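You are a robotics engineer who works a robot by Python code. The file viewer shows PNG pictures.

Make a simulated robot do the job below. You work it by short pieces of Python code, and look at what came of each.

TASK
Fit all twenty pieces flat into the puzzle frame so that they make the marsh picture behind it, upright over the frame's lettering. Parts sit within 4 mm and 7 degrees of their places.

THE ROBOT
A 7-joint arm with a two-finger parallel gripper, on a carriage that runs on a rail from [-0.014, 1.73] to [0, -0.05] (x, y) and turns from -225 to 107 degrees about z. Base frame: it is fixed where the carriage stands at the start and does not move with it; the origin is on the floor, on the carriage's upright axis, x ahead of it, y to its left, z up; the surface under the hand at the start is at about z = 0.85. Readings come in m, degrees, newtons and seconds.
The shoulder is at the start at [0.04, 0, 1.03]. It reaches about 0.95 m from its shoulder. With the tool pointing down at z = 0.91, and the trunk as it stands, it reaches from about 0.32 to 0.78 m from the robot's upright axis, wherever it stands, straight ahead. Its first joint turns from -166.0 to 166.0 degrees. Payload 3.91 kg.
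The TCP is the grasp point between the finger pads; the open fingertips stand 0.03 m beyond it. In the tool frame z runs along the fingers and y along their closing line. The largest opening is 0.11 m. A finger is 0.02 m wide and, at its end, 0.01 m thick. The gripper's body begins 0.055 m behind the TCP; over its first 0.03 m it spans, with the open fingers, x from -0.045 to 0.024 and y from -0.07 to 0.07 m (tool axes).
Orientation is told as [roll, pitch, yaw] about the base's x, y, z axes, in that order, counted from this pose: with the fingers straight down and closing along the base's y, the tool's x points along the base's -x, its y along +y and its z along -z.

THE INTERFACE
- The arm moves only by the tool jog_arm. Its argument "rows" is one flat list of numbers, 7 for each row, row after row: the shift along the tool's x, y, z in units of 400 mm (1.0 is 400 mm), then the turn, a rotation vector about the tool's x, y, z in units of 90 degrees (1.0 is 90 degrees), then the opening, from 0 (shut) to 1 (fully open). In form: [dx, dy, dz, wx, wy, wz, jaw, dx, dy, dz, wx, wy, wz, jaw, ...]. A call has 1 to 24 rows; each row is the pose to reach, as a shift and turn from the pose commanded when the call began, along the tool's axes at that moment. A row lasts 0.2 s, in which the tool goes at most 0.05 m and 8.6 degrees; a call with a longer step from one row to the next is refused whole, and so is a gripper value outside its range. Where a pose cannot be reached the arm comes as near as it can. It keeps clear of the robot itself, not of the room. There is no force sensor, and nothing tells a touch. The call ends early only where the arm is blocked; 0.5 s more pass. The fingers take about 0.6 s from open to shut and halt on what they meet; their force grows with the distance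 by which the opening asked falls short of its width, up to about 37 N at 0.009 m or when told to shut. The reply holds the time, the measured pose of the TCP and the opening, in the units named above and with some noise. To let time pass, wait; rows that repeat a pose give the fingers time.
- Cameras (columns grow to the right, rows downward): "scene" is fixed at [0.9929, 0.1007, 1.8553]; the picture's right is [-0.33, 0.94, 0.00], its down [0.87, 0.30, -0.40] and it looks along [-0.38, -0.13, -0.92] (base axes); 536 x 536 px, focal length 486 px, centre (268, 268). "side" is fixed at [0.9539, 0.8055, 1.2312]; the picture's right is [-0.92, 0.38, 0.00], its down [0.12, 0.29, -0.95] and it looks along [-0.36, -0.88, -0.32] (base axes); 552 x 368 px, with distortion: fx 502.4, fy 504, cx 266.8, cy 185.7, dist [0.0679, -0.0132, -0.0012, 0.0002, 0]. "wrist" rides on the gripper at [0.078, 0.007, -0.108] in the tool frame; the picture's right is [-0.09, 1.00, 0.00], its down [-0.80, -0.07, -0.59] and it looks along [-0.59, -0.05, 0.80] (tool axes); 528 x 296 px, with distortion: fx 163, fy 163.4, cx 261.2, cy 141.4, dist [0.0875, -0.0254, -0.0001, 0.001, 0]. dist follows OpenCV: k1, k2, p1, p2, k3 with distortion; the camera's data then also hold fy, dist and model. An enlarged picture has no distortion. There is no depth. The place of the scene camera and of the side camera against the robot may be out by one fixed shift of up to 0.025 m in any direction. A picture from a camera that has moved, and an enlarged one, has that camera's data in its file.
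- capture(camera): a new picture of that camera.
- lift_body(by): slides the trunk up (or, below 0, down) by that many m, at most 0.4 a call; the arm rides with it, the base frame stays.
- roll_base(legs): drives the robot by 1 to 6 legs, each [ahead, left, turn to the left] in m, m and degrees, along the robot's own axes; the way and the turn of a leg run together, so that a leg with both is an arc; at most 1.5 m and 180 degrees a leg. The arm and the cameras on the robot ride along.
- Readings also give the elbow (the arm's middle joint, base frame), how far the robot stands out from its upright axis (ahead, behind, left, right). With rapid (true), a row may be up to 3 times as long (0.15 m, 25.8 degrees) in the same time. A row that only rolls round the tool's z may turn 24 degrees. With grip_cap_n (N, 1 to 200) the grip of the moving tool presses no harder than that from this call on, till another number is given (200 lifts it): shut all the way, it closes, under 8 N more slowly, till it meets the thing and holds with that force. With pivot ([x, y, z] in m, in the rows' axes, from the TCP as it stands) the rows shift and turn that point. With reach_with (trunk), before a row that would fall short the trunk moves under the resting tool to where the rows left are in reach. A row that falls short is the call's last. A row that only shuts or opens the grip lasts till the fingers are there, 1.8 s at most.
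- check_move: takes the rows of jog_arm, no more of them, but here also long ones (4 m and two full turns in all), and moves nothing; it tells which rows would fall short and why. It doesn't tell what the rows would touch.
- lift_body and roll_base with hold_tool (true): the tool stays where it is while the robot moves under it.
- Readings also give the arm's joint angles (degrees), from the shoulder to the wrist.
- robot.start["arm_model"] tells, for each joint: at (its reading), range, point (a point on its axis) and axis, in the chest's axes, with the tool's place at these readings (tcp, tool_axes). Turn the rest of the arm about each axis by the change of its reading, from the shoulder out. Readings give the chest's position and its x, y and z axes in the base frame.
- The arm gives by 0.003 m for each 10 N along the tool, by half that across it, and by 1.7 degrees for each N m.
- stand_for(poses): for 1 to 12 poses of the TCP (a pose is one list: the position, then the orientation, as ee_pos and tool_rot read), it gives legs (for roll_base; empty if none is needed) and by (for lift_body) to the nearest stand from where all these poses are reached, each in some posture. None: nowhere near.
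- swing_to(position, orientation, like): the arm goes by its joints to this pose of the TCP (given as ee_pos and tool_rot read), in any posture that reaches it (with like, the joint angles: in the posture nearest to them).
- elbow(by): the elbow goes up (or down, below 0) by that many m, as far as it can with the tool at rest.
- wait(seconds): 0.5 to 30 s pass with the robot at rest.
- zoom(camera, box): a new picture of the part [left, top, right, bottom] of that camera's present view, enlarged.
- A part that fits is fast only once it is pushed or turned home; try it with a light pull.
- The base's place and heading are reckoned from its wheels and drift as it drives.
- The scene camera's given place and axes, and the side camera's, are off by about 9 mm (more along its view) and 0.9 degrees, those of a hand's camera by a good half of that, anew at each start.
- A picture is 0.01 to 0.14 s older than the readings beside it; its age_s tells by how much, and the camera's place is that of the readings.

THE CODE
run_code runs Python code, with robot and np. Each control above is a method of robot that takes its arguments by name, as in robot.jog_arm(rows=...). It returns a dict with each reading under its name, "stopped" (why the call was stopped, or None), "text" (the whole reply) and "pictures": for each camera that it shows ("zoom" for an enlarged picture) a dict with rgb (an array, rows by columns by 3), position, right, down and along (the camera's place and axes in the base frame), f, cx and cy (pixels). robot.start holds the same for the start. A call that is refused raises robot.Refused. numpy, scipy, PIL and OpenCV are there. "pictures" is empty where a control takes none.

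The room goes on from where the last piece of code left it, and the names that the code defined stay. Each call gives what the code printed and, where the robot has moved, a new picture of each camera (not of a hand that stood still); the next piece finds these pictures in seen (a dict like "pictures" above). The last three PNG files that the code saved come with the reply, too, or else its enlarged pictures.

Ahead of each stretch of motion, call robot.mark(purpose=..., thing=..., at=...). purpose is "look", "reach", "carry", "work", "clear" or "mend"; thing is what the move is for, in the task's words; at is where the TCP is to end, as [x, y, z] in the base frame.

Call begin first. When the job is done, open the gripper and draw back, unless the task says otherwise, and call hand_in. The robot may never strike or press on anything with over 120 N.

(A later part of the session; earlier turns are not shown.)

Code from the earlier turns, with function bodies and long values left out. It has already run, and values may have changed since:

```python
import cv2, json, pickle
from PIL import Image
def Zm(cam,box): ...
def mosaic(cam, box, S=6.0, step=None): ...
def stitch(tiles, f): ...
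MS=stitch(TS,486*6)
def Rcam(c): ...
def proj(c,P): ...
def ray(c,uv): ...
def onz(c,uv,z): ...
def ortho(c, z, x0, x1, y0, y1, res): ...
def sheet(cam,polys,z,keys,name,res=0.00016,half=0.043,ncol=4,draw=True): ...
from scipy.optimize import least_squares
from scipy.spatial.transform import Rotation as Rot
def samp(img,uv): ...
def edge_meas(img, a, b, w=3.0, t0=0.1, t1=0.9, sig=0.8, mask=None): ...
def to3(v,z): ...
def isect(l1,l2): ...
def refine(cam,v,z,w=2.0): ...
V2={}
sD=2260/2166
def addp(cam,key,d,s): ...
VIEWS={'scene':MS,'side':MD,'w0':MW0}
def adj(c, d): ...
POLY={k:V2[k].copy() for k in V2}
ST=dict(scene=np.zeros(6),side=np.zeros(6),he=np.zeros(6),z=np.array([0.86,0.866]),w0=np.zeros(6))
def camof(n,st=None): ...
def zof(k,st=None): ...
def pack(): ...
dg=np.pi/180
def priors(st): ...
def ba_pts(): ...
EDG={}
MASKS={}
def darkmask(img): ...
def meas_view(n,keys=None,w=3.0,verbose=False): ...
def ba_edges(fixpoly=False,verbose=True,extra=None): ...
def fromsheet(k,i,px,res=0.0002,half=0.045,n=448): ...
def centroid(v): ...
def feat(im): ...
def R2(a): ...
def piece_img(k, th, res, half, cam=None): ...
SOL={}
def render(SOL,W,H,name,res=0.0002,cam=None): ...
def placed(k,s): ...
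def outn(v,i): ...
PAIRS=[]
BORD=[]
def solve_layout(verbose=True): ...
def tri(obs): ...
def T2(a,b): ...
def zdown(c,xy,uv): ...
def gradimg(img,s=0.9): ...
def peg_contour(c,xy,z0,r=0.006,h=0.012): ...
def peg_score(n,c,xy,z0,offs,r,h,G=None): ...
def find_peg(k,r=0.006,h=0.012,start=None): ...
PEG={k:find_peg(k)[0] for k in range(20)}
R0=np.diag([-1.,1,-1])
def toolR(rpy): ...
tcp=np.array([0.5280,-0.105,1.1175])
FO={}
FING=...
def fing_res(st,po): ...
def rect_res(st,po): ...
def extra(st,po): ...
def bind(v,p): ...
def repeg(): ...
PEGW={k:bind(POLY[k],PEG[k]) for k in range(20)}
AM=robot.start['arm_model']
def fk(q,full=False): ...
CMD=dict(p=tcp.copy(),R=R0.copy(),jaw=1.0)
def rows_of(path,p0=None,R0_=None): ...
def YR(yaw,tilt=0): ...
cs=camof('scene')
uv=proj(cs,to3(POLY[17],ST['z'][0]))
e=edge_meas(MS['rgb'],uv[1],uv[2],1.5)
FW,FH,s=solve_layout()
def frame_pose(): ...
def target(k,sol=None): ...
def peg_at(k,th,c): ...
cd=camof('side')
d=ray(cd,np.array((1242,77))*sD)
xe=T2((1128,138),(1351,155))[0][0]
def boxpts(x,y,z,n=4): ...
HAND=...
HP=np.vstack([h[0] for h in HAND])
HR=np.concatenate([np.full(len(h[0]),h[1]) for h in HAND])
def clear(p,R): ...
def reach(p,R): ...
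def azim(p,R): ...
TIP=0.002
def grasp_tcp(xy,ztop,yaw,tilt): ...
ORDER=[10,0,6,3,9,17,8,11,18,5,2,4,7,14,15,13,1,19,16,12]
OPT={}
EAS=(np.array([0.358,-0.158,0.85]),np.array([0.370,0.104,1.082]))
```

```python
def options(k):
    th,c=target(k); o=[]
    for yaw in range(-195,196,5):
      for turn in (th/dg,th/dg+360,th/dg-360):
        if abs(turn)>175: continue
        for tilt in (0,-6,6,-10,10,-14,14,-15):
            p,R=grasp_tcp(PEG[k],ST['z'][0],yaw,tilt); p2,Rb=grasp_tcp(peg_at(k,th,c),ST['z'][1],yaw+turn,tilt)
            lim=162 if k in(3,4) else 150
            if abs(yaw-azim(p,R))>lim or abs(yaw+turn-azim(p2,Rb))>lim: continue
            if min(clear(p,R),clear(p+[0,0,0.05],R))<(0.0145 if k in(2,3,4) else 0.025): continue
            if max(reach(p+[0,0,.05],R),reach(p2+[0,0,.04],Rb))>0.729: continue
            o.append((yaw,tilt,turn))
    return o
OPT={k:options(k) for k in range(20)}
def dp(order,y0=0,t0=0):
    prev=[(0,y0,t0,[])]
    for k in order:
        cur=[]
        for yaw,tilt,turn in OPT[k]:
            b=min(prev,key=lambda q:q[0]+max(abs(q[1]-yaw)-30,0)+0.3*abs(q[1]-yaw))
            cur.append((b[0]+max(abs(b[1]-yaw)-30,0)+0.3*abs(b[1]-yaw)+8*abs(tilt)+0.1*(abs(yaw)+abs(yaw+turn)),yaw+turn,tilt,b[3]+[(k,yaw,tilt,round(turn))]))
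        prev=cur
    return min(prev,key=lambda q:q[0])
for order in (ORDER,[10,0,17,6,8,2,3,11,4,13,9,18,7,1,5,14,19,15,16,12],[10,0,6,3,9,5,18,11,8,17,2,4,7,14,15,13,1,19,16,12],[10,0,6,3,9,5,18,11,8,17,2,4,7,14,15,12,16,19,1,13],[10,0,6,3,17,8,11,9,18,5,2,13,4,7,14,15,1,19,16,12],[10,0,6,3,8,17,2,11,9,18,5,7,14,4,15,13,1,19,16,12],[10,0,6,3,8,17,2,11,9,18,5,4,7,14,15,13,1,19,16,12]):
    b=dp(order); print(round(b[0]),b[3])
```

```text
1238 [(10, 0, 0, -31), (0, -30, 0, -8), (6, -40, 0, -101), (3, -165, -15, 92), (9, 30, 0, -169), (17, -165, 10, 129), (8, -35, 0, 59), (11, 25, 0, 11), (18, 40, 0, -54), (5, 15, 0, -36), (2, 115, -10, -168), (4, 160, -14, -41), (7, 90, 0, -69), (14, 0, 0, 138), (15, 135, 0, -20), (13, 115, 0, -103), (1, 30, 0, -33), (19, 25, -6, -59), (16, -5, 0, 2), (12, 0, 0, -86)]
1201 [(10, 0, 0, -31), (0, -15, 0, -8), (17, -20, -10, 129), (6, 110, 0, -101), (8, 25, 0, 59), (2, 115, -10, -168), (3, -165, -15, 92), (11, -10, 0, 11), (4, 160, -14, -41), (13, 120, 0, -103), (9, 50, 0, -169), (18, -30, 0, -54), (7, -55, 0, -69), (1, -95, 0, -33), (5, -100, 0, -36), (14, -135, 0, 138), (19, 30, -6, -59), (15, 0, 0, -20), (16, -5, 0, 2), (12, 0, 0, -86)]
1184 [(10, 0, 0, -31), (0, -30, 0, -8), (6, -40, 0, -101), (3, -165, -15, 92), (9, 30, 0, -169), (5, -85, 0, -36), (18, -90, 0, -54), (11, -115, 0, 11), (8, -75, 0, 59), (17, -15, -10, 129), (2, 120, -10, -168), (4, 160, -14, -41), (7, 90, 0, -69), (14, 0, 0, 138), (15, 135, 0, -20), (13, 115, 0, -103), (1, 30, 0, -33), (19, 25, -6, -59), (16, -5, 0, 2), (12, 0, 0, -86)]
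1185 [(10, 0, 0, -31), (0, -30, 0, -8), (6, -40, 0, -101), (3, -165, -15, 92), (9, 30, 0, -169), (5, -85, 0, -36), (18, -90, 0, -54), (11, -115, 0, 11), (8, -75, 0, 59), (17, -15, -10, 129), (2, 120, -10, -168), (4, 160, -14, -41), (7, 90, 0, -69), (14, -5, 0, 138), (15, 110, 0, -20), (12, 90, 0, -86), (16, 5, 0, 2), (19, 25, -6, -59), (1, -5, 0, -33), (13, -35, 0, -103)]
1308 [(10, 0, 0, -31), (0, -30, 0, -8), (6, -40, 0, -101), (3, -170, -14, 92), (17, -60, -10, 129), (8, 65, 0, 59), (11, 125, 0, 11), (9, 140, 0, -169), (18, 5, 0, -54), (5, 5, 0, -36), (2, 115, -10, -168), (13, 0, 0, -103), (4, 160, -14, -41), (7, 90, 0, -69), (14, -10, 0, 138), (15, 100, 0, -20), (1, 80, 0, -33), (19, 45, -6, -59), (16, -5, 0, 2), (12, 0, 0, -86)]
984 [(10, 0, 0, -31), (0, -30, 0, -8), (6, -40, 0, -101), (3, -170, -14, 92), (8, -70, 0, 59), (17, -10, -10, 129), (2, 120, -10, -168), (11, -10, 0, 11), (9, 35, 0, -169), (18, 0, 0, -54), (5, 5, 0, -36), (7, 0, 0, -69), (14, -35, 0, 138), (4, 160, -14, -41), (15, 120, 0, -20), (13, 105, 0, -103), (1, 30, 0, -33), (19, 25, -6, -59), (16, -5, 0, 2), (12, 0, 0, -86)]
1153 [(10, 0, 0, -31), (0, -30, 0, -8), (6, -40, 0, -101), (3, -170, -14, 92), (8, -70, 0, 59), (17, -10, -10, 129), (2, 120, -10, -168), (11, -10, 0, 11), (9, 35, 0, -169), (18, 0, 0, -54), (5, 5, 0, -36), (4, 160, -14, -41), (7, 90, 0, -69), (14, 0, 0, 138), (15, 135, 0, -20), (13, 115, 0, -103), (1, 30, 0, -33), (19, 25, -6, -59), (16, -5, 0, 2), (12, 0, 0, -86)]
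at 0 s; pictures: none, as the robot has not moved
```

```python
PLAN=[(10,0,0),(0,-30,0),(6,-40,0),(3,-168,-15),(8,-70,0),(17,-10,-10),(2,120,-10),(11,-10,0),(9,35,0),(18,0,0),(5,5,0),(7,0,0),(14,-35,0),(4,160,-14),(15,120,0),(13,105,0),(1,30,0),(19,25,-6),(16,-5,0),(12,0,0)]
PL_={k:(y,t) for k,y,t in PLAN}
CMD.update(yaw=0.0,tilt=0.0)
OPEN=0.24
LOG=[]
def ss(u): u=np.clip(u,0,1); return u*u*(3-2*u)
def trap(n,ramp):
    v=np.minimum(1,np.minimum(np.arange(1,n+1),np.arange(n,0,-1))/(ramp+1.0)); return np.cumsum(v)/v.sum()
def go(path,check=True):
    # path: list of (p,yaw,tilt,jaw)
    P=[(np.array(p),YR(y,t),float(j)) for p,y,t,j in path]
    pp,Rp=CMD['p'],CMD['R']; cl=1
    for p,R,j in P:
        assert np.linalg.norm(p-pp)<0.0499 and Rot.from_matrix(Rp.T@R).magnitude()<8.59*dg,(np.linalg.norm(p-pp),Rot.from_matrix(Rp.T@R).magnitude()/dg)
        cl=min(cl,clear(p,R)); pp,Rp=p,R
    assert cl>0.011,cl
    rows=rows_of(P)
    if check:
        c=robot.check_move(rows=rows)['text']
        assert 'every row is in reach' in c,c
    r=robot.jog_arm(rows=rows)
    CMD.update(p=P[-1][0].copy(),R=P[-1][1],jaw=P[-1][2],yaw=path[-1][1],tilt=path[-1][2])
    er=Rot.from_matrix(toolR(r['tool_rot'])@CMD['R'].T).as_rotvec()/dg
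    print(f"t={r['time_s']} rows={len(P)} stop={r['stopped']} err mm",np.round((np.array(r['ee_pos'])-CMD['p'])*1000,1),'deg',np.round(er,2),'grip',r['grip_width'],'j7',r['joint angles'][6],'chest',r['chest position'][2],'easel',round(cl*1000))
    LOG.append((dict(CMD),{k:v for k,v in r.items() if k!='pictures'},{k:v for k,v in r['pictures'].get('wrist',{}).items() if k!='rgb'}))
    return r
def mark(purpose,thing,at): robot.mark(purpose=purpose,thing=thing,at=[float(x) for x in at])
NAME={10:'palm crown',0:'left cloud',6:'middle cloud',3:'right cloud',9:"bird's head",17:'palm trunk',8:'hills left of the sun',11:'sun',18:"bird's body",5:'right hills',2:"capybara's rump",4:"capybara's body",7:"capybara's head",14:'water lilies',15:"bird's leg",13:'left grass',1:'middle grass',19:"shore and caiman's tail",16:"caiman's body",12:"caiman's head"}
def nm(k): return 'puzzle piece ('+NAME[k]+')'
g,R=grasp_tcp(PEG[10],ST['z'][0],0,0); h=g+[0,0,0.03]; p0=CMD['p']
u=trap(9,2); path=[(np.r_[p0[:2]+(h-p0)[:2]*ss(min(1,x*1.03)),p0[2]+(h-p0)[2]*x],0,0,1+(OPEN-1)*ss(x)) for x in u]
mark('reach',nm(10),g)
r=go(path); print(r['text']); print(h,LOG[-1][2])
```

```text
t=2.3 rows=9 stop=None err mm [-0.8 -1.8 -0.5] deg [-0.1  0.2 -0.1] grip 0.0272 j7 5.2 chest 1.0299 easel 29
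time_s: 2.3
ee_pos: [0.5075, 0.0085, 0.9234]
tool_rot: [-0.1, 0.2, -0.1]
grip_width: 0.0272
joint angles: [5.2, 24.4, 7.6, 111.7, -4.7, 44.4, 5.2]
elbow: [0.2287, -0.014, 1.3597]
joints allow a turn about the tool's z of: [220.0, -230.0]
trunk travel left (down, up): [-0.475, 0.115]
robot x, y, heading: [-0.0007, -0.0024, -0.1]
stands out: [0.558, 0.209, 1.941, 0.261]
chest position: [0.0001, 0.0002, 1.0299]
chest axes: [[1.0, 0.0, -0.0001], [0.0, 1.0, 0.0], [0.0001, 0.0, 1.0]]
[0.5083 0.0103 0.9239] {}
at 2 s; pictures: scene, wrist, side
```

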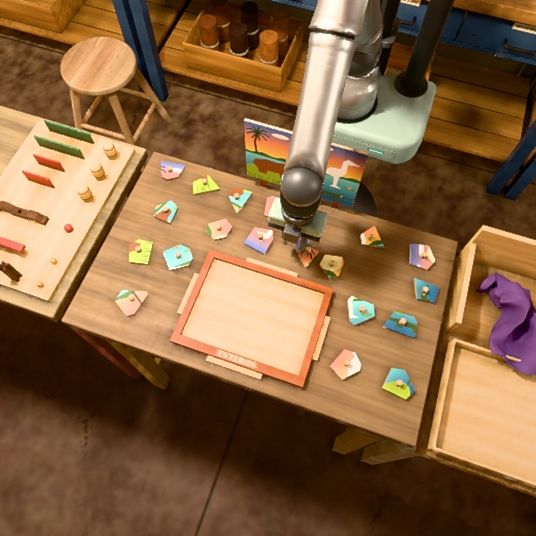

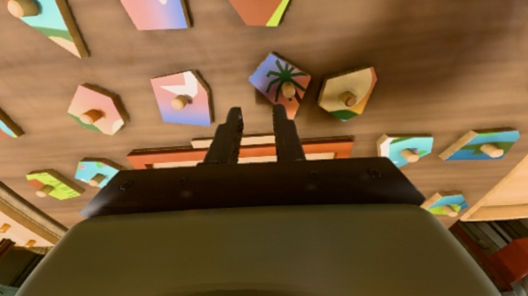

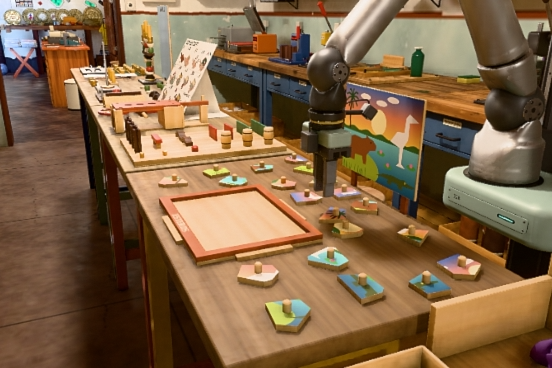

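```python
a=Zm('scene',[250,200,350,300]); b=Zm('side',[280,160,390,240]); c=Zm('wrist',[190,30,390,142])
Image.fromarray(a['rgb']).resize((1072,1072),Image.BICUBIC).save('a.png');Image.fromarray(b['rgb']).resize((1104,744),Image.BICUBIC).save('b.png');Image.fromarray(c['rgb']).resize((1056,592),Image.BICUBIC).save('c.png')
print({k:v for k,v in c.items() if k!='rgb'})
for p in path: print(p)
```

```text
{'position': array([0.429 , 0.0155, 1.0323]), 'right': array([ 0.0927,  0.9957, -0.001 ]), 'down': array([ 0.8026, -0.0741,  0.5919]), 'along': array([ 0.5892, -0.0557, -0.806 ]), 'f': 444.5, 'cx': 191.3, 'cy': 293.5, 'age_s': 0.044}
(array([ 0.5279, -0.1042,  1.1083]), 0, 0, np.float64(0.9949940611165101))
(array([ 0.5268, -0.0982,  1.0898]), 0, 0, np.float64(0.9579008746355685))
(array([ 0.5239, -0.0809,  1.0622]), 0, 0, np.float64(0.8493294460641398))
(array([ 0.5199, -0.0574,  1.0345]), 0, 0, np.float64(0.700874635568513))
(array([ 0.5156, -0.0322,  1.0069]), 0, 0, np.float64(0.5391253644314868))
(array([ 0.5117, -0.0096,  0.9792]), 0, 0, np.float64(0.3906705539358599))
(array([0.5091, 0.006 , 0.9516]), 0, 0, np.float64(0.2820991253644314))
(array([0.5083, 0.0102, 0.9332]), 0, 0, np.float64(0.24500593888348998))
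(array([0.5083, 0.0103, 0.9239]), 0, 0, np.float64(0.24))
at 2 s; pictures: a.png, b.png, c.png
```

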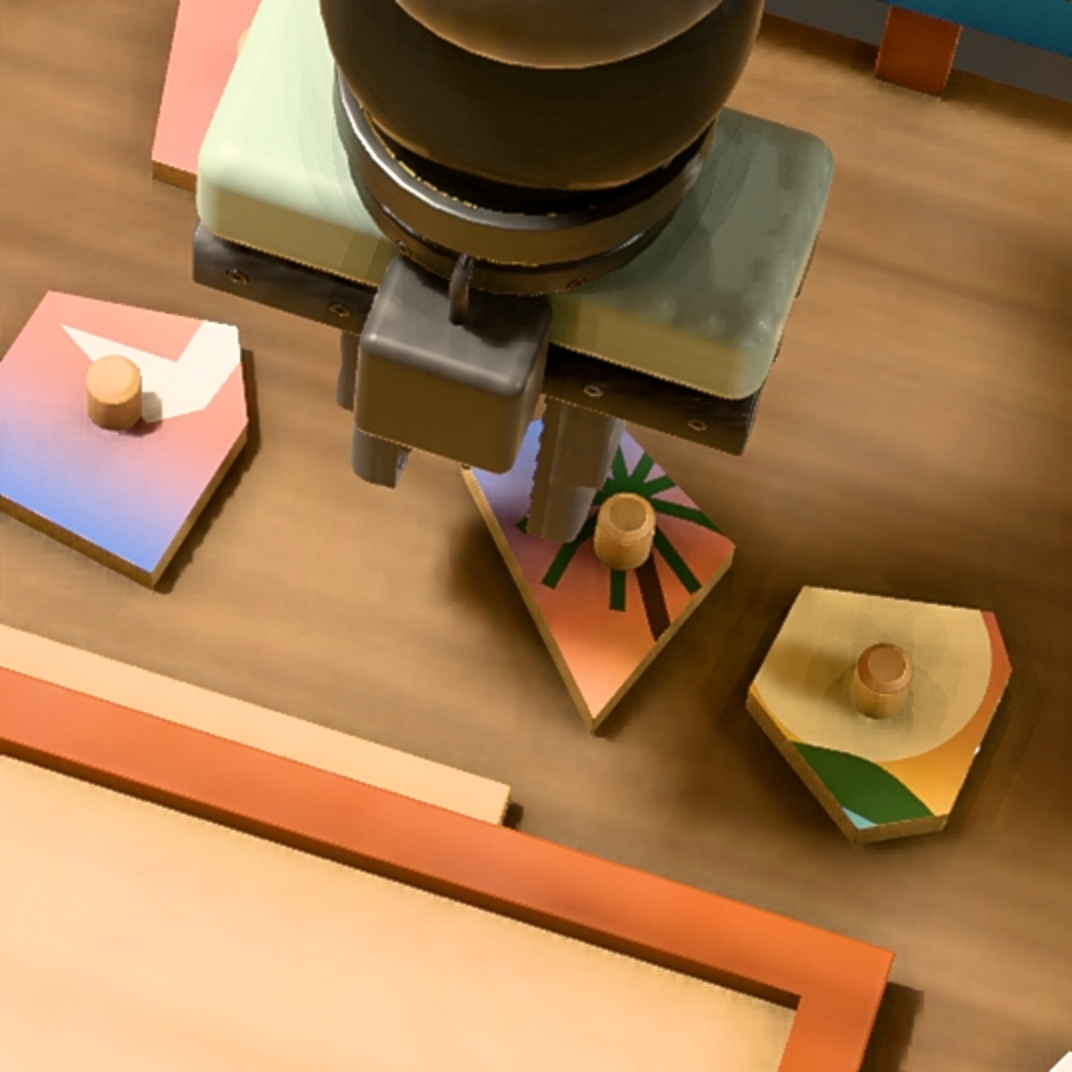

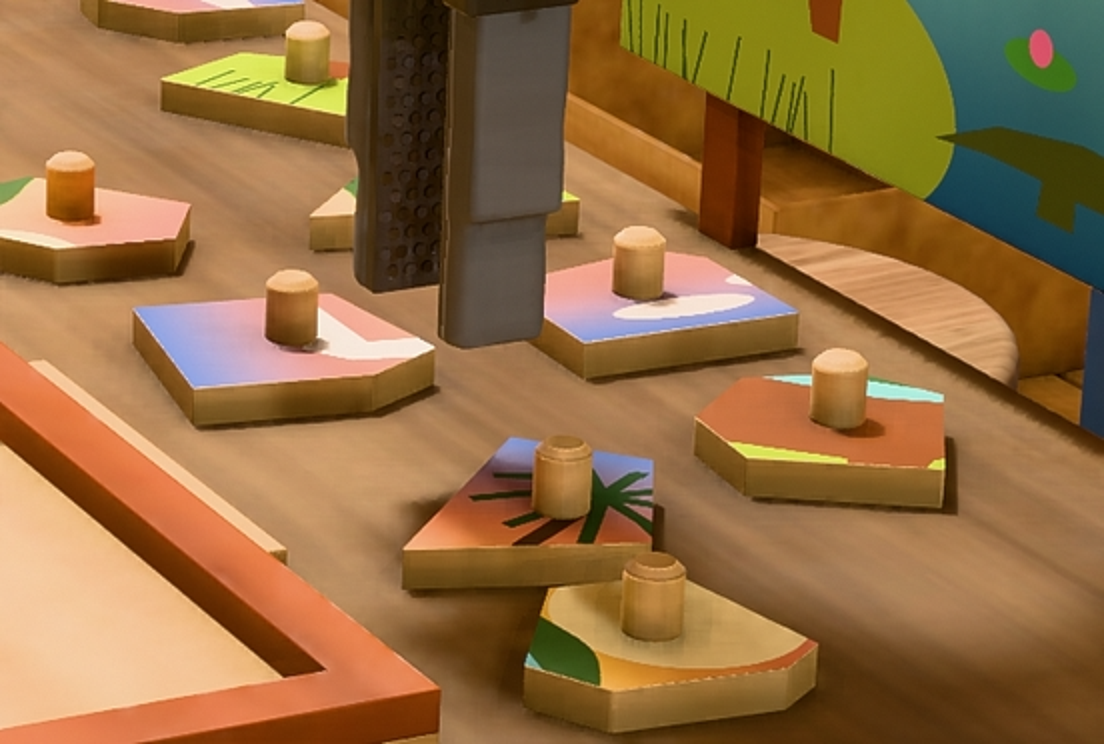

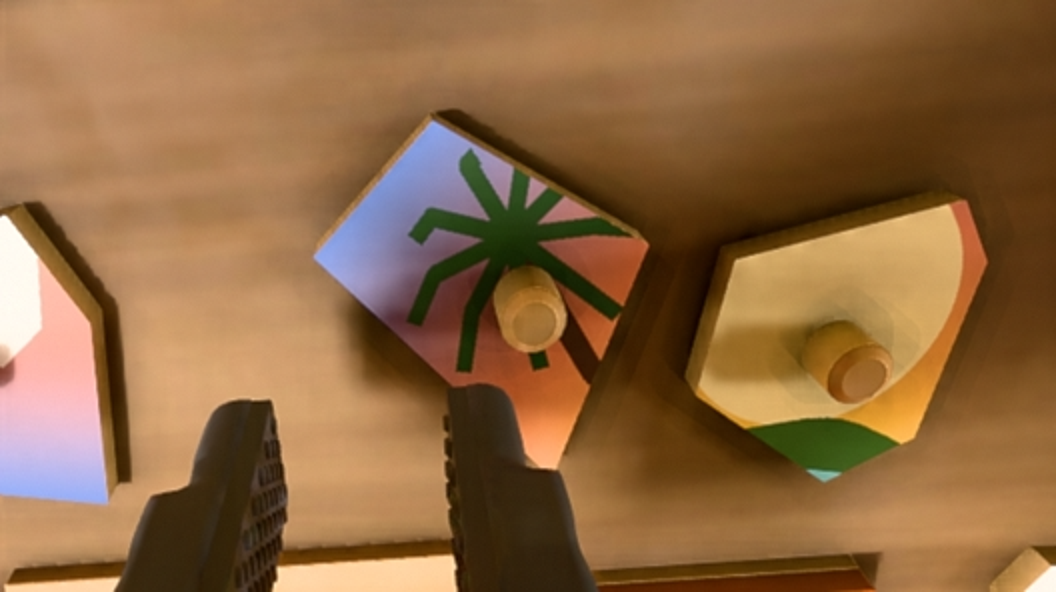

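```python
def wmosaic(box=(40,0,500,170),S=4.0):
    return stitch(mosaic('wrist',box,S=S),163*S*1.0)
# nominal camera in the tool frame
c0=robot.start['pictures']['wrist']
XN_R=R0.T@Rcam(c0).T; XN_p=R0.T@(c0['position']-tcp)
def tool_from_nom(c):
    R=Rcam(c).T@XN_R.T; return c['position']-R@XN_p,R
def cam_in_tool():
    return XN_p+XN_R@ST['he'][:3], XN_R@Rot.from_rotvec(ST['he'][3:]).as_matrix()
def hand_mask(c,opening):
    p,R=cam_in_tool(); ct=dict(c,position=p,right=R[:,0],down=R[:,1],along=R[:,2])
    m=np.full(c['rgb'].shape[:2],255,np.uint8); o=opening/2
    for B in [((-.0108,.0108),(sg*(o-.0025),sg*(o+.0115)),(-.055,.031)) for sg in(-1,1)]+[((-.0112,.0112),(sg*(o-.002),sg*(o+.0175)),(-.055,.006)) for sg in(-1,1)]+[((-.013,.013),(sg*(o-.002),sg*(o+.022)),(-.055,-.02)) for sg in(-1,1)]+[((-.025,.025),(-.073,.073),(-.09,-.053))]:
        uv=proj(ct,np.array([[x,y,z] for x in B[0] for y in B[1] for z in B[2]]))
        cv2.fillConvexPoly(m,cv2.convexHull(np.round(uv).astype(np.int32)),0)
    return m
W1=wmosaic(); VIEWS['w1']=W1; ST['w1']=np.zeros(6); MASKS['w1']=hand_mask(W1,0.0272)
print(tool_from_nom(W1)[0],CMD['p'])
keys=[k for k in POLY if k!=10]
for w in(6,2.5):
    print(meas_view('w1',keys,w=w)); r=ba_edges(extra=extra,verbose=w<3)
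print(fing_res(ST,POLY))
def overlay(c,polys,mask=None,name='ov.png',crop=None,scale=1):
    im=c['rgb'].copy()
    if mask is not None: im[mask==0]=im[mask==0]//2+np.array([0,0,70],np.uint8)
    x0=y0=0
    if crop is not None: x0,y0,x1,y1=[int(max(0,v)) for v in crop]; im=im[y0:y1,x0:x1]
    im=cv2.resize(im,None,fx=scale,fy=scale,interpolation=cv2.INTER_CUBIC)
    for P,col in polys:
        if (((P-c['position'])@Rcam(c)[2])<0.02).any(): continue
        uv=(proj(c,P)-[x0,y0])*scale-0.5
        if np.abs(uv).max()<2e4: cv2.polylines(im,[np.round(uv*16).astype(np.int32)],True,col,1,cv2.LINE_AA,4)
    if name: Image.fromarray(im).save(name)
    return im
_=overlay(camof('w1'),[(to3(POLY[k],zof(k)),(255,0,0)) for k in POLY],MASKS['w1'])
```

```text
[0.5067 0.008  0.9237] [0.5083 0.0103 0.9239]
15
19
scene 113 rms 0.17 med 0.07
side 119 rms 0.21 med 0.12
w0 86 rms 0.22 med 0.07
w1 19 rms 0.23 med 0.1
scene [ 0.0104  0.0026  0.0008  0.0132  0.0035 -0.0119] +- [0.001  0.0009 0.0018 0.0008 0.0009 0.0011]
side [-0.0004  0.0081 -0.0142 -0.007  -0.0032 -0.0023] +- [0.0013 0.0005 0.002  0.0002 0.0012 0.0005]
he [ 0.0025  0.0035  0.006  -0.0091  0.0063 -0.0145] +- [0.0004 0.0004 0.0005 0.0008 0.001  0.0011]
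z [0.8597 0.8657] +- [0.0006 0.0005]
w0 [-0.0001 -0.0002  0.0001 -0.     -0.0001  0.001 ] +- [0.0002 0.0003 0.0003 0.0007 0.0006 0.0006]
fg [ 0.0096  0.0557 -0.     -0.      0.    ] +- [0.0001 0.0001 0.0003 0.0003 0.0003]
w1 [ 0.0001  0.0002 -0.0001 -0.      0.0001 -0.0011] +- [0.0002 0.0003 0.0003 0.0007 0.0006 0.0006]
[-0.221  -0.0233  0.703   0.0974  0.0782  0.2759 -0.2732 -0.8841 -0.1258 -0.7095  0.1143  0.5398  0.1637 -0.0729  0.2152 -0.2636 -0.2244 -0.3053 -1.0885
 -0.2129 -0.3766  1.8034 -0.1326 -0.0691  0.0566]
at 2 s; pictures: ov.png
```

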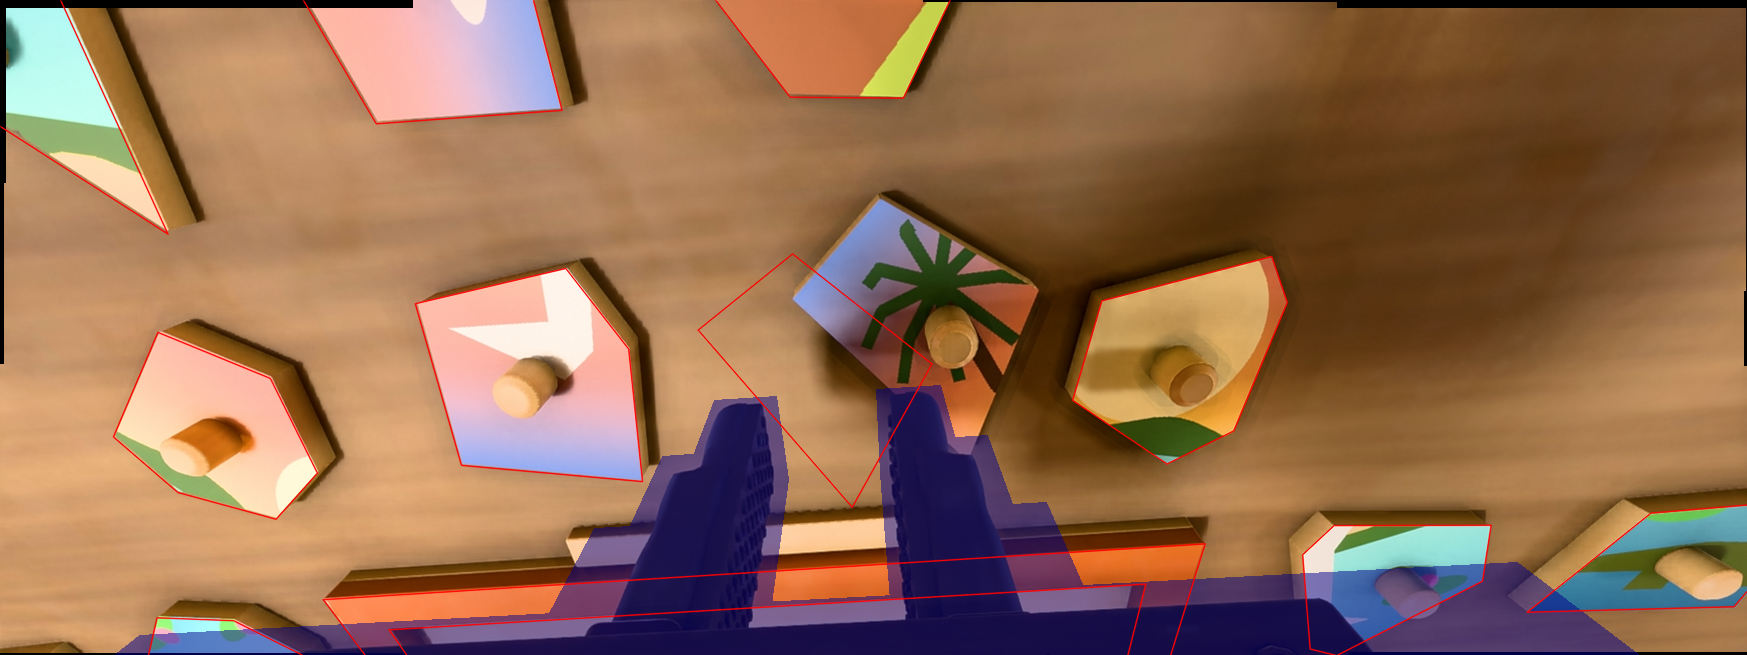

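```python
def hand_mask(c,opening):
    p,R=cam_in_tool(); ct=dict(c,position=p,right=R[:,0],down=R[:,1],along=R[:,2])
    m=np.full(c['rgb'].shape[:2],255,np.uint8); o=opening/2
    for B in [((-.0103,.0103),(sg*(o-.0015),sg*(o+.0112)),(-.055,.0305)) for sg in(-1,1)]+[((-.0108,.0108),(sg*(o-.001),sg*(o+.0168)),(-.055,.005)) for sg in(-1,1)]+[((-.012,.012),(sg*(o-.001),sg*(o+.02)),(-.055,-.035)) for sg in(-1,1)]+[((-.025,.0205),(-.069,.069),(-.09,-.055))]:
        uv=proj(ct,np.array([[x,y,z] for x in B[0] for y in B[1] for z in B[2]]))
        cv2.fillConvexPoly(m,cv2.convexHull(np.round(uv).astype(np.int32)),0)
    return m
def fing_res(st,po):
    hw,ho=st['fg'][:2]
    r=[(proj(camof(n,st),np.array([sx*hw,sg*ho,0.03])@R0.T+tcp+st['fg'][2:])-uv)/1.0 for n,sg,sx,uv in FING]
    return np.concatenate(r+[(st['fg']-[0.01,0.055,0,0,0])/[0.001,0.001,0.0003,0.0003,0.0003]])
MASKS['w1']=hand_mask(W1,0.0272)
print(meas_view('w1',keys,w=4)); r=ba_edges(extra=extra)
print([(e[0],e[1],np.round(x,1).tolist()) for e,x in zip(EDG['w1'],r['w1']) if np.abs(x).max()>0.5])
def reshape():
    global FW,FH
    repeg(); FW,FH,_=solve_layout(False)
    for k in range(20):
        c=centroid(POLY[k])[0]; SHAPE[k]=POLY[k]-c; PEGL[k]=PEG[k]-c
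        if k not in MOVED: POSE[k]=np.r_[0,c,ST['z'][0]]
SHAPE={};PEGL={};POSE={};MOVED={10}
reshape(); POSE[10]=np.r_[0,centroid(POLY[10])[0],ST['z'][0]]
def verts(k,pose=None):
    q=POSE[k] if pose is None else pose; return to3(SHAPE[k]@R2(q[0]).T+q[1:3],q[3])
def pegxy(k,pose=None):
    q=POSE[k] if pose is None else pose; return q[1:3]+R2(q[0])@PEGL[k]
def coarse(k,c,pose,mask=None,rng=0.04,stp=0.0006,arng=24,astp=2):
    # search the outline over a picture
    G=gradimg(c['rgb'],1.6); v=SHAPE[k]; P=[];Tn=[]
    for i in range(len(v)):
        a,b=v[i],v[(i+1)%len(v)]; L=np.linalg.norm(b-a)
        for t in np.arange(0.002,L-0.001,0.003): P.append(a+(b-a)*t/L); Tn.append((b-a)/L)
    P=np.array(P);Tn=np.array(Tn); g=np.arange(-rng,rng+1e-9,stp); offs=np.stack(np.meshgrid(g,g),-1).reshape(-1,2); best=(-1,None)
    for da in np.arange(-arng,arng+1e-9,astp)*dg:
        Rr=R2(pose[0]+da); Q=to3(P@Rr.T+pose[1:3],pose[3]); t=proj(c,Q+1e-4*to3(Tn@Rr.T,0))-proj(c,Q); t/=np.linalg.norm(t,axis=1)[:,None]
        uv=proj(c,Q[None]+to3(offs,0)[:,None])
        s=np.sqrt(np.minimum(np.linalg.norm(samp(G[0],uv)*(-t[None,:,1,None])+samp(G[1],uv)*t[None,:,0,None],axis=2),20))
        if mask is not None:
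            m=samp(mask,uv)>200; s=np.where(m,s,1.5)
        s=s.mean(1)
        if s.max()>best[0]: best=(s.max(),np.r_[pose[0]+da,pose[1:3]+offs[s.argmax()],pose[3]])
    return best
def poly_edges(c,P,mask=None,w=3.0,inner=False,thick=0.0085,seglen=120,minL=14):
    if (((P-c['position'])@Rcam(c)[2])<0.02).any(): return []
    uv=proj(c,P); m=len(P); out=[]; cen=uv.mean(0)
    for i in range(m):
        a,b=uv[i],uv[(i+1)%m]; L=np.linalg.norm(b-a)
        if L<minL or L>8000: continue
        ns=int(np.ceil(L/seglen)); e0=min(0.15,5/L); ts=np.linspace(e0,1-e0,ns+1)
        mid=(P[i]+P[(i+1)%m])/2; d=(b-a)/L; nn=np.array([-d[1],d[0]])
        sgn=np.sign((((a+b)/2)-cen)@nn)*(-1 if inner else 1)
        side=(proj(c,mid-[0,0,thick])-proj(c,mid))@nn*sgn
        if -0.5<side<4.0: continue
        for t0,t1 in zip(ts[:-1],ts[1:]):
            e=edge_meas(c['rgb'],a,b,w,t0,t1,mask=mask)
            if e is None or e['good']<0.7 or np.abs(e['off']).max()>w or e['L']<8: continue
            out.append((i,e['p'],(1.0 if side<0 else 0.7)*min(1,np.sqrt(e['L']/40))))
    return out
def eres(c,P,E):
    if not E: return np.zeros(0)
    uv=proj(c,P); ia=np.array([e[0] for e in E]); p=np.array([e[1] for e in E]); w=np.array([e[2] for e in E])
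    a=uv[ia]; d=uv[(ia+1)%len(P)]-a; d/=np.linalg.norm(d,axis=1)[:,None]
    return (((p-a[:,None])[...,0]*d[:,None,1]-(p-a[:,None])[...,1]*d[:,None,0])*w[:,None]).ravel()
def fit_flat(k,views,pose,ws=(4,2),freez=False):
    q=np.array(pose,float)
    for w in ws:
        Es=[poly_edges(c,verts(k,q),m,w) for c,m in views]
        def f(x): return np.concatenate([eres(c,verts(k,x),E)/0.4 for (c,m),E in zip(views,Es)]+[(x-pose)/[0.3,0.01,0.01,0.01 if freez else 1e-6]])
        s=least_squares(f,q,loss='soft_l1',x_scale=[0.02,.001,.001,.001]); q=s.x
    n=[len(E) for E in Es]; rr=s.fun[:-4]*0.4
    return q,n,(round(float(np.sqrt((rr**2).mean())),2) if len(rr) else None)
cw=camof('w1')
sc,q=coarse(10,cw,POSE[10]+[0,-0.01,0.025,0],MASKS['w1'],rng=0.02); print(sc,q)
q,n,e=fit_flat(10,[(cw,MASKS['w1'])],q); print(q,q[0]/dg,n,e)
print(fit_flat(10,[(adj(a,ST['scene']),None)],q),fit_flat(10,[(adj(b,ST['side']),None)],q))
POSE[10]=q; print(pegxy(10),PEG[10],ST['z'])
_=overlay(cw,[(verts(k),(255,0,0)) for k in POSE]+[(to3(POLY[k],zof(k)),(255,0,0)) for k in('fi','fo')],MASKS['w1'])
```

```text
44
scene 113 rms 0.18 med 0.07
side 119 rms 0.22 med 0.14
w0 86 rms 0.22 med 0.07
w1 44 rms 0.2 med 0.11
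scene [ 0.0107  0.003  -0.0013  0.0133  0.0033 -0.0121] +- [0.001  0.0009 0.0017 0.0007 0.0008 0.0011]
side [-0.0004  0.0086 -0.0165 -0.007  -0.0034 -0.0024] +- [0.0013 0.0005 0.0019 0.0002 0.0012 0.0005]
he [ 0.0027  0.0036  0.0057 -0.0086  0.0061 -0.0152] +- [0.0004 0.0004 0.0004 0.0007 0.0009 0.0011]
z [0.8592 0.8652] +- [0.0005 0.0005]
w0 [-0.0002 -0.0002  0.0001 -0.0003 -0.      0.0016] +- [0.0002 0.0003 0.0003 0.0006 0.0005 0.0005]
fg [ 0.0096  0.0559 -0.     -0.      0.    ] +- [0.0001 0.0001 0.0003 0.0003 0.0003]
w1 [ 0.0002  0.0002 -0.      0.0003  0.     -0.0017] +- [0.0002 0.0003 0.0003 0.0006 0.0005 0.0005]
[(16, 4, [-0.5, -0.4]), ('fo', 1, [0.5, -1.0]), ('fo', 3, [0.4, 0.6])]
3.670810894083976 [0.1745 0.495  0.0338 0.8592]
[0.1814 0.4951 0.0338 0.8592] 10.395786809190163 [7] 0.32
(array([0.1851, 0.4949, 0.0338, 0.8592]), [4], 0.3) (array([0.1856, 0.495 , 0.0338, 0.8592]), [4], 0.3)
[0.495  0.0394] [0.5079 0.0116] [0.8592 0.8652]
at 2 s; pictures: ov.png
```

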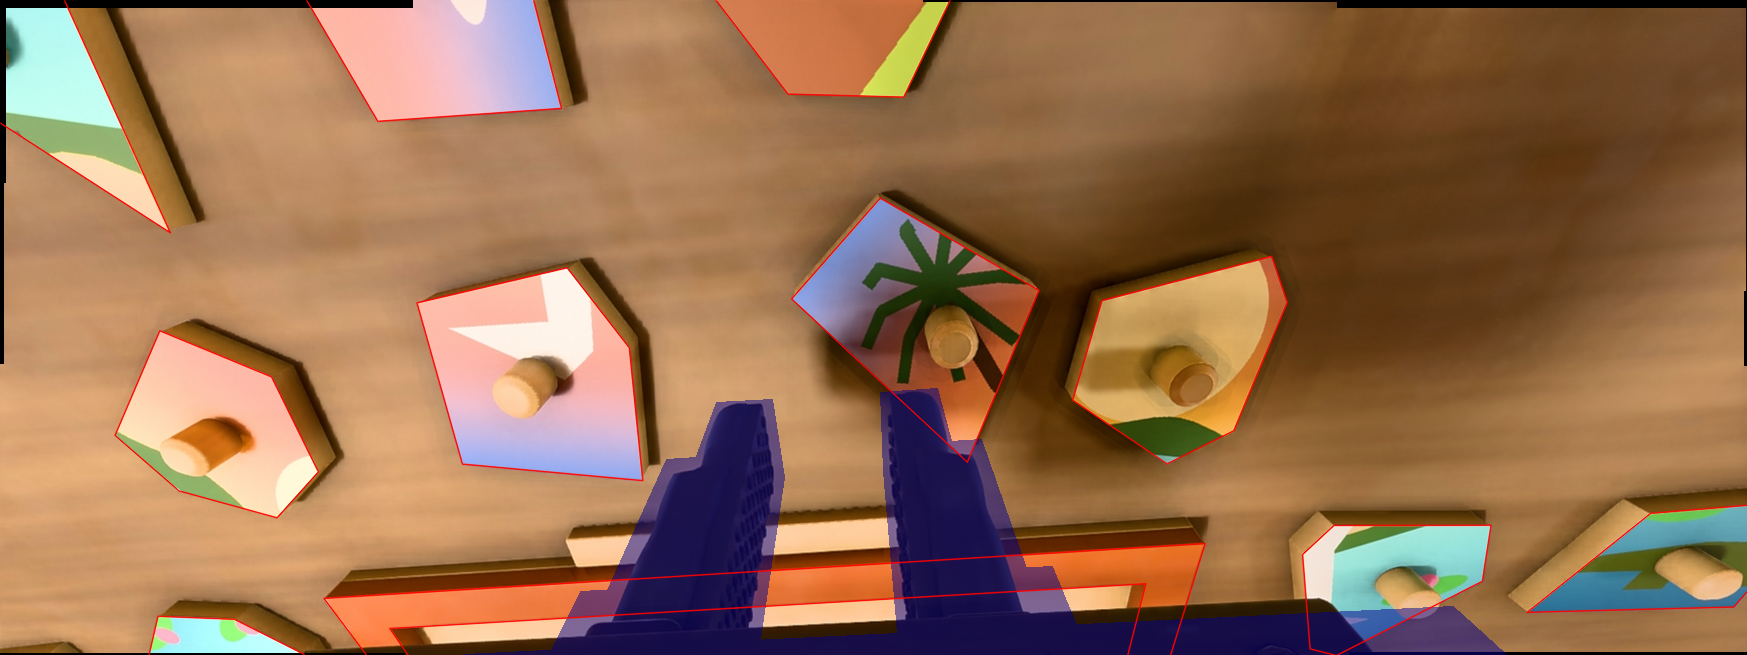

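```python
def priors(st):
    r=[st['scene']/([0.02]*3+[0.9*dg]*3),st['side']/([0.02]*3+[0.9*dg]*3),st['he']/([0.005]*3+[0.6*dg]*3)]
    for k in st:
        if k[0]=='w': r.append(st[k]/([0.0004]*3+[0.1*dg]*3))
    return np.concatenate(r)
SHUT=0.03
g,R=grasp_tcp(pegxy(10),POSE[10][3],0,0); p0=CMD['p']
path=[(np.r_[p0[:2]+(g-p0)[:2]*a_,p0[2]+(g-p0)[2]*b_],0,0,OPEN) for a_,b_ in[(0.3,0.08),(0.75,0.25),(1,0.5),(1,0.82),(1,1)]]
path+=[(g,0,0,0.16),(g,0,0,SHUT)]
mark('reach',nm(10),g)
r=go(path)
W2=wmosaic(); print(tool_from_nom(W2)[0]-CMD['p'],Rot.from_matrix(tool_from_nom(W2)[1]@CMD['R'].T).as_rotvec()/dg)
b=Zm('side',[290,175,382,236])
Image.fromarray(W2['rgb']).save('c.png');Image.fromarray(b['rgb']).resize((1104,744),Image.BICUBIC).save('b.png')
```

```text
t=4.7 rows=7 stop=None err mm [ 1.2 -1.  -1.8] deg [ 0.1 -0.2 -0.1] grip 0.0108 j7 9.7 chest 1.0299 easel 16
[ 0.0008 -0.0013 -0.0009] [-0.0573 -0.349   0.0317]
at 5 s; pictures: scene, wrist, side, c.png, b.png
```

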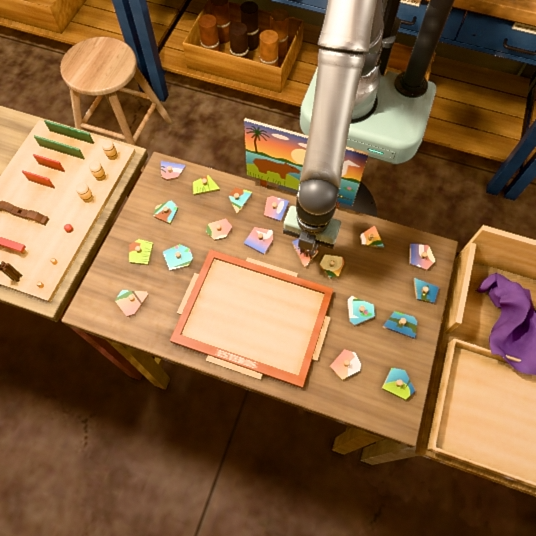

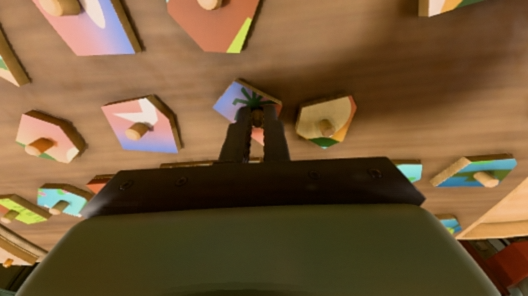

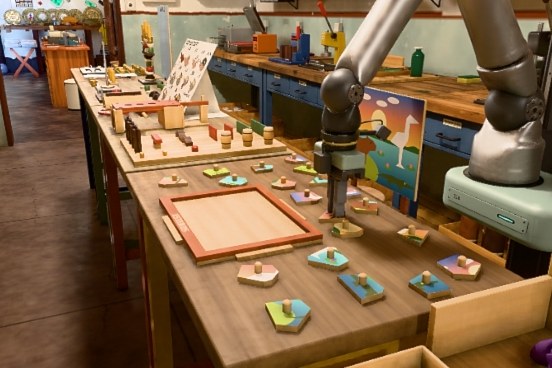

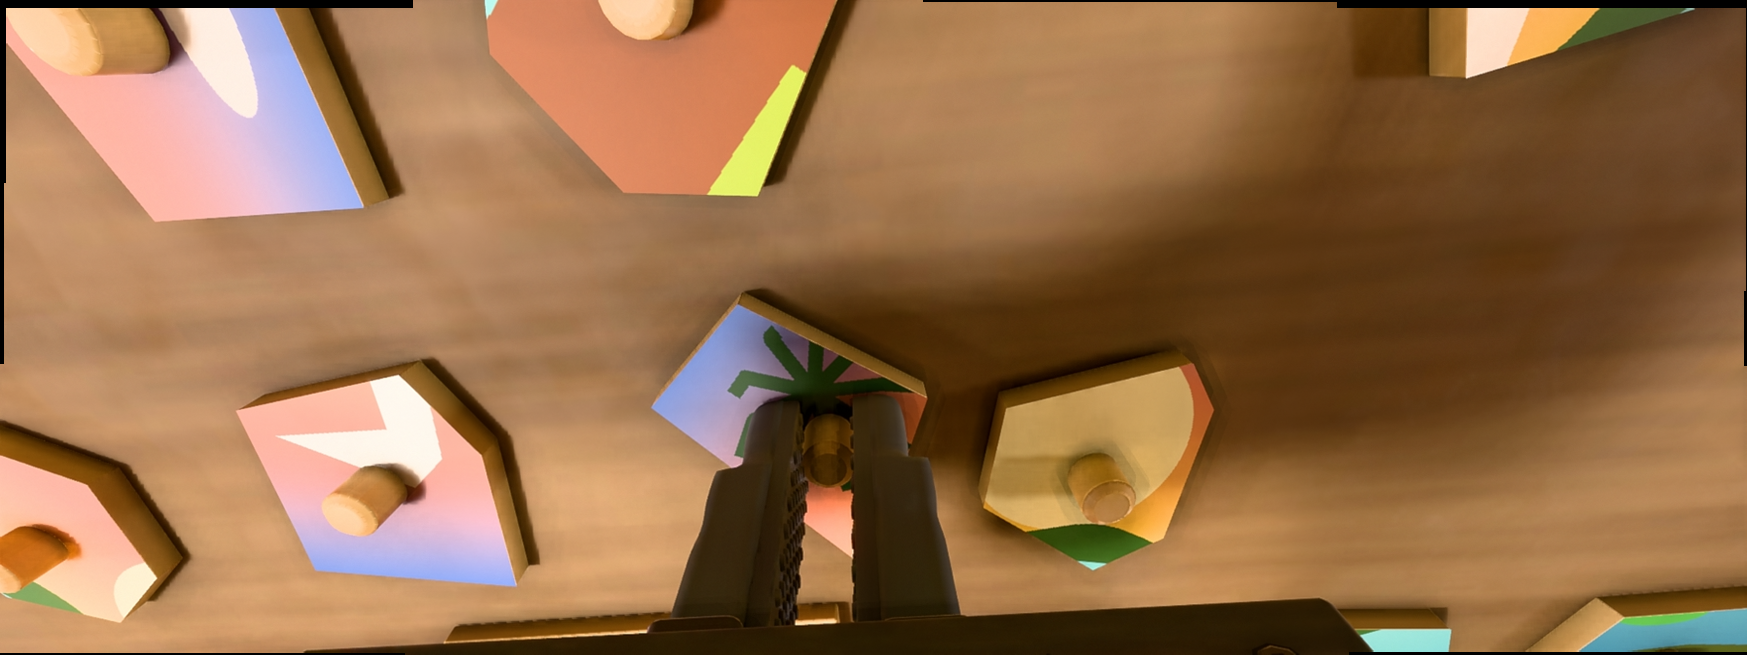

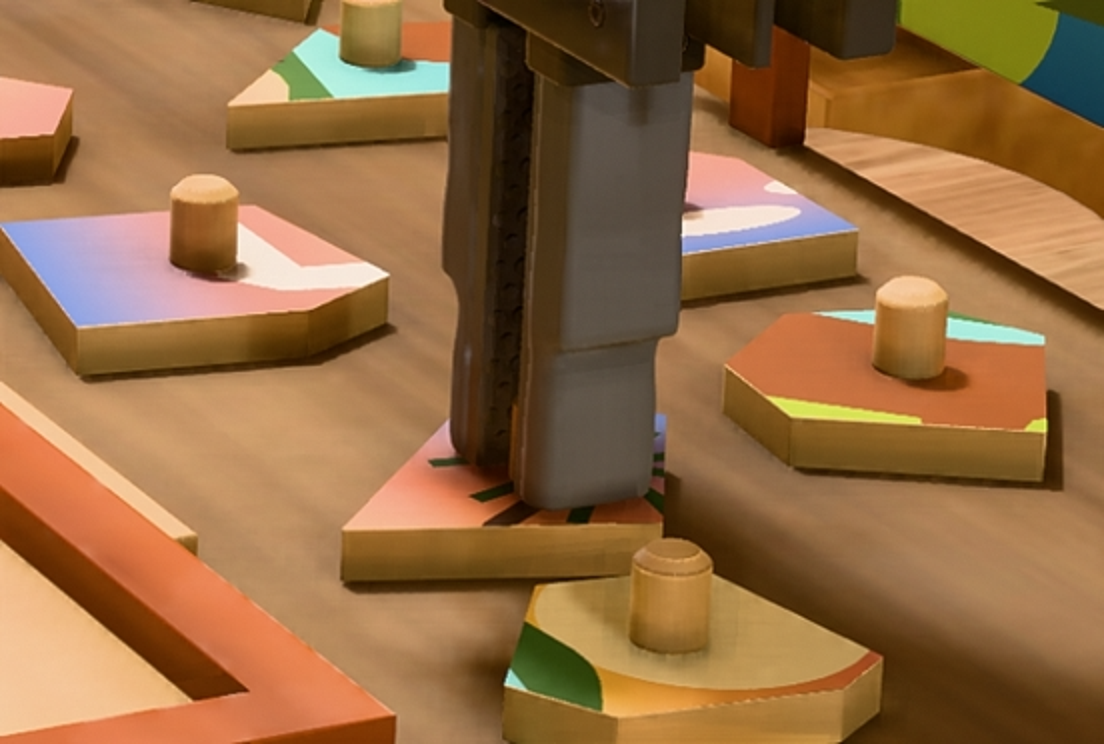

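```python
VIEWS['w2']=W2; ST['w2']=np.zeros(6); MASKS['w2']=hand_mask(W2,0.0108)
for w in(6,3): meas_view('w2',keys,w=w); r=ba_edges(extra=extra,verbose=w<4)
p10=POSE[10].copy(); reshape()
def tool_of(c):
    p,R=cam_in_tool(); Rt=Rcam(c).T@R.T; return c['position']-Rt@p,Rt
def report(c,cmd=None):
    cmd=cmd or CMD; p,R=tool_of(c); e=np.r_[(p-cmd['p'])*1000,Rot.from_matrix(R@cmd['R'].T).as_rotvec()/dg]; return np.round(e,2)
print('w1',report(camof('w1'),LOG[0][0]),'w2',report(camof('w2')),'w0',report(camof('w0'),dict(p=tcp,R=R0)))
cw=camof('w2'); p10[3]=ST['z'][0]
q,n,e=fit_flat(10,[(cw,MASKS['w2'])],p10,ws=(7,3,2)); print(q,p10,n,e)
print(fit_flat(10,[(adj(b,ST['side']),None)],q),fit_flat(10,[(cw,MASKS['w2']),(adj(b,ST['side']),None)],q,freez=True))
POSE[10]=q
def T_of(p,R): T=np.eye(4);T[:3,:3]=R;T[:3,3]=p; return T
def T_pose(q): return T_of(q[1:4],Rot.from_euler('z',q[0]).as_matrix())
HELD=np.linalg.inv(T_of(*tool_of(cw)))@T_pose(q); print(HELD,'peg in tool',HELD@np.r_[PEGL[10],0,1])
# compact layout: smaller gaps, from the palm corner
def layout(g,gb):
    def f(x):
        PL={k:SHAPE[k]@R2(x[3*k]).T+x[3*k+1:3*k+3] for k in range(20)}; r=[]
        for k,i,l,j in PAIRS:
            v,w=PL[k],PL[l]; n=(outn(v,i)-outn(w,j))/2
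            a,b=v[i],v[(i+1)%len(v)]; c,d=w[j],w[(j+1)%len(w)]; r+=[(d-a)@n-g,(c-b)@n-g]
        for k,i,s in BORD:
            if s in(0,2):
                v=PL[k]; ax=0 if s==0 else 1
                for p in (v[i],v[(i+1)%len(v)]): r.append(p[ax]-gb)
        r+=[(x[3*k]-SOL[k][0])*0.2 for k in range(20)]
        return np.array(r)*1000
    s=least_squares(f,np.concatenate([SOL[k] for k in range(20)]),x_scale=0.001)
    return {k:s.x[3*k:3*k+3] for k in range(20)},np.abs(s.fun).max()
FW,FH,s=solve_layout()
for g_ in(0.0003,0.0005):
    L,e=layout(g_,0.0002); print(g_,e,{k:np.round((L[k]-SOL[k])[1:]*1000,1).tolist() for k in L})
```

```text
scene 113 rms 0.18 med 0.07
side 119 rms 0.22 med 0.14
w0 86 rms 0.21 med 0.08
w1 44 rms 0.18 med 0.09
w2 27 rms 0.12 med 0.07
scene [ 0.0103  0.0029 -0.001   0.0132  0.0037 -0.0119] +- [0.001  0.0009 0.0018 0.0007 0.0008 0.0011]
side [-0.0006  0.0085 -0.0163 -0.007  -0.0032 -0.0023] +- [0.0013 0.0005 0.002  0.0002 0.0012 0.0004]
he [ 0.0027  0.0035  0.0057 -0.0078  0.0058 -0.0135] +- [0.0004 0.0004 0.0004 0.0012 0.0013 0.0014]
z [0.8593 0.8653] +- [0.0005 0.0005]
w0 [-0.0002 -0.0001  0.0002 -0.0013  0.0004  0.0002] +- [0.0003 0.0003 0.0003 0.0012 0.0011 0.001 ]
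fg [ 0.0096  0.0559 -0.     -0.      0.    ] +- [0.0001 0.0001 0.0003 0.0003 0.0003]
w1 [ 0.0003  0.0005  0.     -0.      0.0001 -0.0033] +- [0.0003 0.0003 0.0002 0.0012 0.0011 0.001 ]
w2 [-0.     -0.0003 -0.0002  0.0011 -0.0003  0.0027] +- [0.0003 0.0003 0.0003 0.0012 0.0011 0.001 ]
w1 [-1.18 -2.05 -0.01 -0.12  0.09 -0.11] w2 [ 0.3  -1.34 -1.02  0.03 -0.29 -0.1 ] w0 [ 0.13 -0.21 -0.15  0.02 -0.08  0.  ]
[0.1789 0.4955 0.0323 0.8593] [0.1814 0.4951 0.0338 0.8593] [4] 0.19
(array([0.1826, 0.495 , 0.0319, 0.8593]), [4], 0.27) (array([0.1798, 0.4954, 0.0323, 0.8595]), [4, 3], 0.26)
[[-0.9837  0.1797 -0.0051 -0.    ]
 [ 0.1797  0.9837  0.0005 -0.0058]
 [ 0.0051 -0.0004 -1.      0.0309]
 [ 0.      0.      0.      1.    ]] peg in tool [ 0.     -0.0001  0.0309  1.    ]
FW,FH 0.26085964841187714 0.19070645448730972 gap [0.9888 0.2718] rms 0.07594168969119806 max 0.2330656920110592
0.0003 0.21332867346319948 {0: [-0.1, -0.7], 1: [-1.9, -0.8], 2: [-1.2, 0.0], 3: [-0.1, -2.0], 4: [-1.3, -0.6], 5: [-0.7, -3.0], 6: [-0.1, -1.3], 7: [-1.3, -1.3], 8: [-0.7, -0.9], 9: [-0.1, -2.7], 10: [-0.0, -0.0], 11: [-0.7, -1.6], 12: [-2.0, -3.1], 13: [-1.8, -0.1], 14: [-1.4, -2.0], 15: [-1.4, -2.7], 16: [-2.1, -2.3], 17: [-0.7, -0.2], 18: [-0.7, -2.3], 19: [-2.0, -1.6]}
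0.0005 0.21364856072464888 {0: [-0.1, -0.5], 1: [-1.3, -0.6], 2: [-0.9, 0.0], 3: [-0.1, -1.4], 4: [-0.9, -0.4], 5: [-0.6, -2.1], 6: [-0.1, -1.0], 7: [-1.0, -0.9], 8: [-0.5, -0.7], 9: [-0.1, -1.9], 10: [-0.0, -0.0], 11: [-0.6, -1.2], 12: [-1.5, -2.3], 13: [-1.3, -0.1], 14: [-1.0, -1.5], 15: [-1.0, -2.0], 16: [-1.5, -1.7], 17: [-0.5, -0.2], 18: [-0.5, -1.6], 19: [-1.4, -1.2]}
at 5 s; pictures: none, as the robot has not moved
```

```python
LAY,_=layout(0.00045,0.0003)
for k in(12,): LAY[k]=(LAY[k]+SOL[k])/2
ZSEAT=lambda: ST['z'][0]+0.005
def goal(k):
    th,c=target(k,LAY[k]); return np.r_[th,c,ZSEAT()]
def transfer(p1,yaw1,tilt1,jaw,zt,pre=(0.010,0.030),post=(0.024,0.009,0.0),prejaw=None):
    p0=CMD['p']; y0,t0=CMD['yaw'],CMD['tilt']; D=np.linalg.norm((p1-p0)[:2])
    ang=np.hypot(yaw1-y0,tilt1-t0); za=p0[2]+(pre[-1] if pre else 0); zb=p1[2]+post[0]; zt=max(zt,za,zb)
    need=min(0.022,clear(p0,CMD['R'])-0.0015,clear(p1,YR(yaw1,tilt1))-0.0015)
    head=[(p0+[0,0,d],y0,t0,jaw) for d in pre]; tail=[(p1+[0,0,d],yaw1,tilt1,jaw) for d in post[1:]]
    Nt=max(4,int(np.ceil(D/0.044))+2); room=24-len(head)-len(tail)
    Nr=int(np.ceil(ang/8.45)); rr=1 if Nr+1<=room or Nr>room else 0; N=max(Nt,Nr+rr)
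    best=None
    for bulge in(0,0.02,0.04,0.07,0.1):
      for a,b in sorted([(a,b) for a in range(0,N-Nt+1) for b in range(0,N-Nt+1-a) if a*b==0],key=sum):
        for ra,rb in sorted([(a,b) for a in range(0,N-Nr-rr+1) for b in range(0,N-Nr-rr+1-a) if a*b==0],key=sum):
            u=np.r_[np.zeros(a),trap(N-a-b,2),np.ones(b)]; v=np.r_[np.zeros(ra),trap(max(1,N-ra-rb),rr),np.ones(rb)][:N]
            s=np.arange(1,N+1); z=zt+(za-zt)*(1-np.minimum(1,s/2.5))**2+(zb-zt)*(1-np.minimum(1,(N-s)/2.5))**2
            mid=[(np.r_[p0[:2]+(p1-p0)[:2]*u[i]+[bulge*np.sin(np.pi*u[i]),0],z[i]],y0+(yaw1-y0)*v[i],t0+(tilt1-t0)*v[i],jaw) for i in range(N)]
            path=head+mid+tail; P=np.array([p0]+[q[0] for q in path])
            if np.linalg.norm(np.diff(P,axis=0),axis=1).max()>0.0498: continue
            if max(reach(q[0],YR(q[1],q[2])) for q in path)>0.7335: continue
            cl=min(clear(q[0],YR(q[1],q[2])) for q in path)
            if cl>=need: return path
            if best is None or cl>best[0]: best=(cl,path)
    raise Exception(('no path',best and best[0],need))
def yt_of(R,near):
    M=R@R0.T; yaw=np.degrees(np.arctan2(-M[0,1],M[1,1])); yaw+=360*np.round((near-yaw)/360)
    return yaw,np.degrees(np.arctan2(-M[2,0],M[2,2]))
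def cmd_for(k,q):
    # commanded pose that brings the held piece to q, with the present lean
    T=T_of(CMD['p'],CMD['R'])@HELD; th=np.arctan2(T[1,0]-T[0,1],T[0,0]+T[1,1])
    turn=(q[0]-th+np.pi)%(2*np.pi)-np.pi; yaw=CMD['yaw']+turn/dg; R=YR(yaw,CMD['tilt'])
    return q[1:4]-R@HELD[:3,3],yaw
k=10; qg=goal(k); qh=qg+[0,0.0025,0.0025,0.013]
p1,y1=cmd_for(k,qh); print(qg,p1,y1)
path=transfer(p1,y1,0,SHUT,p1[2]+0.035); 
mark('carry',nm(k),cmd_for(k,qg)[0])
r=go(path)
W3=wmosaic(); Image.fromarray(W3['rgb']).save('c.png')
```

```text
[-0.5463  0.6161 -0.1362  0.8643] [ 0.6225 -0.1293  0.9082] -41.656001080993555
t=7.3 rows=11 stop=None err mm [-0.1 -1.8 -0.9] deg [0.07 0.07 0.06] grip 0.0108 j7 27.0 chest 1.0299 easel 16
at 7 s; pictures: scene, wrist, side, c.png
```

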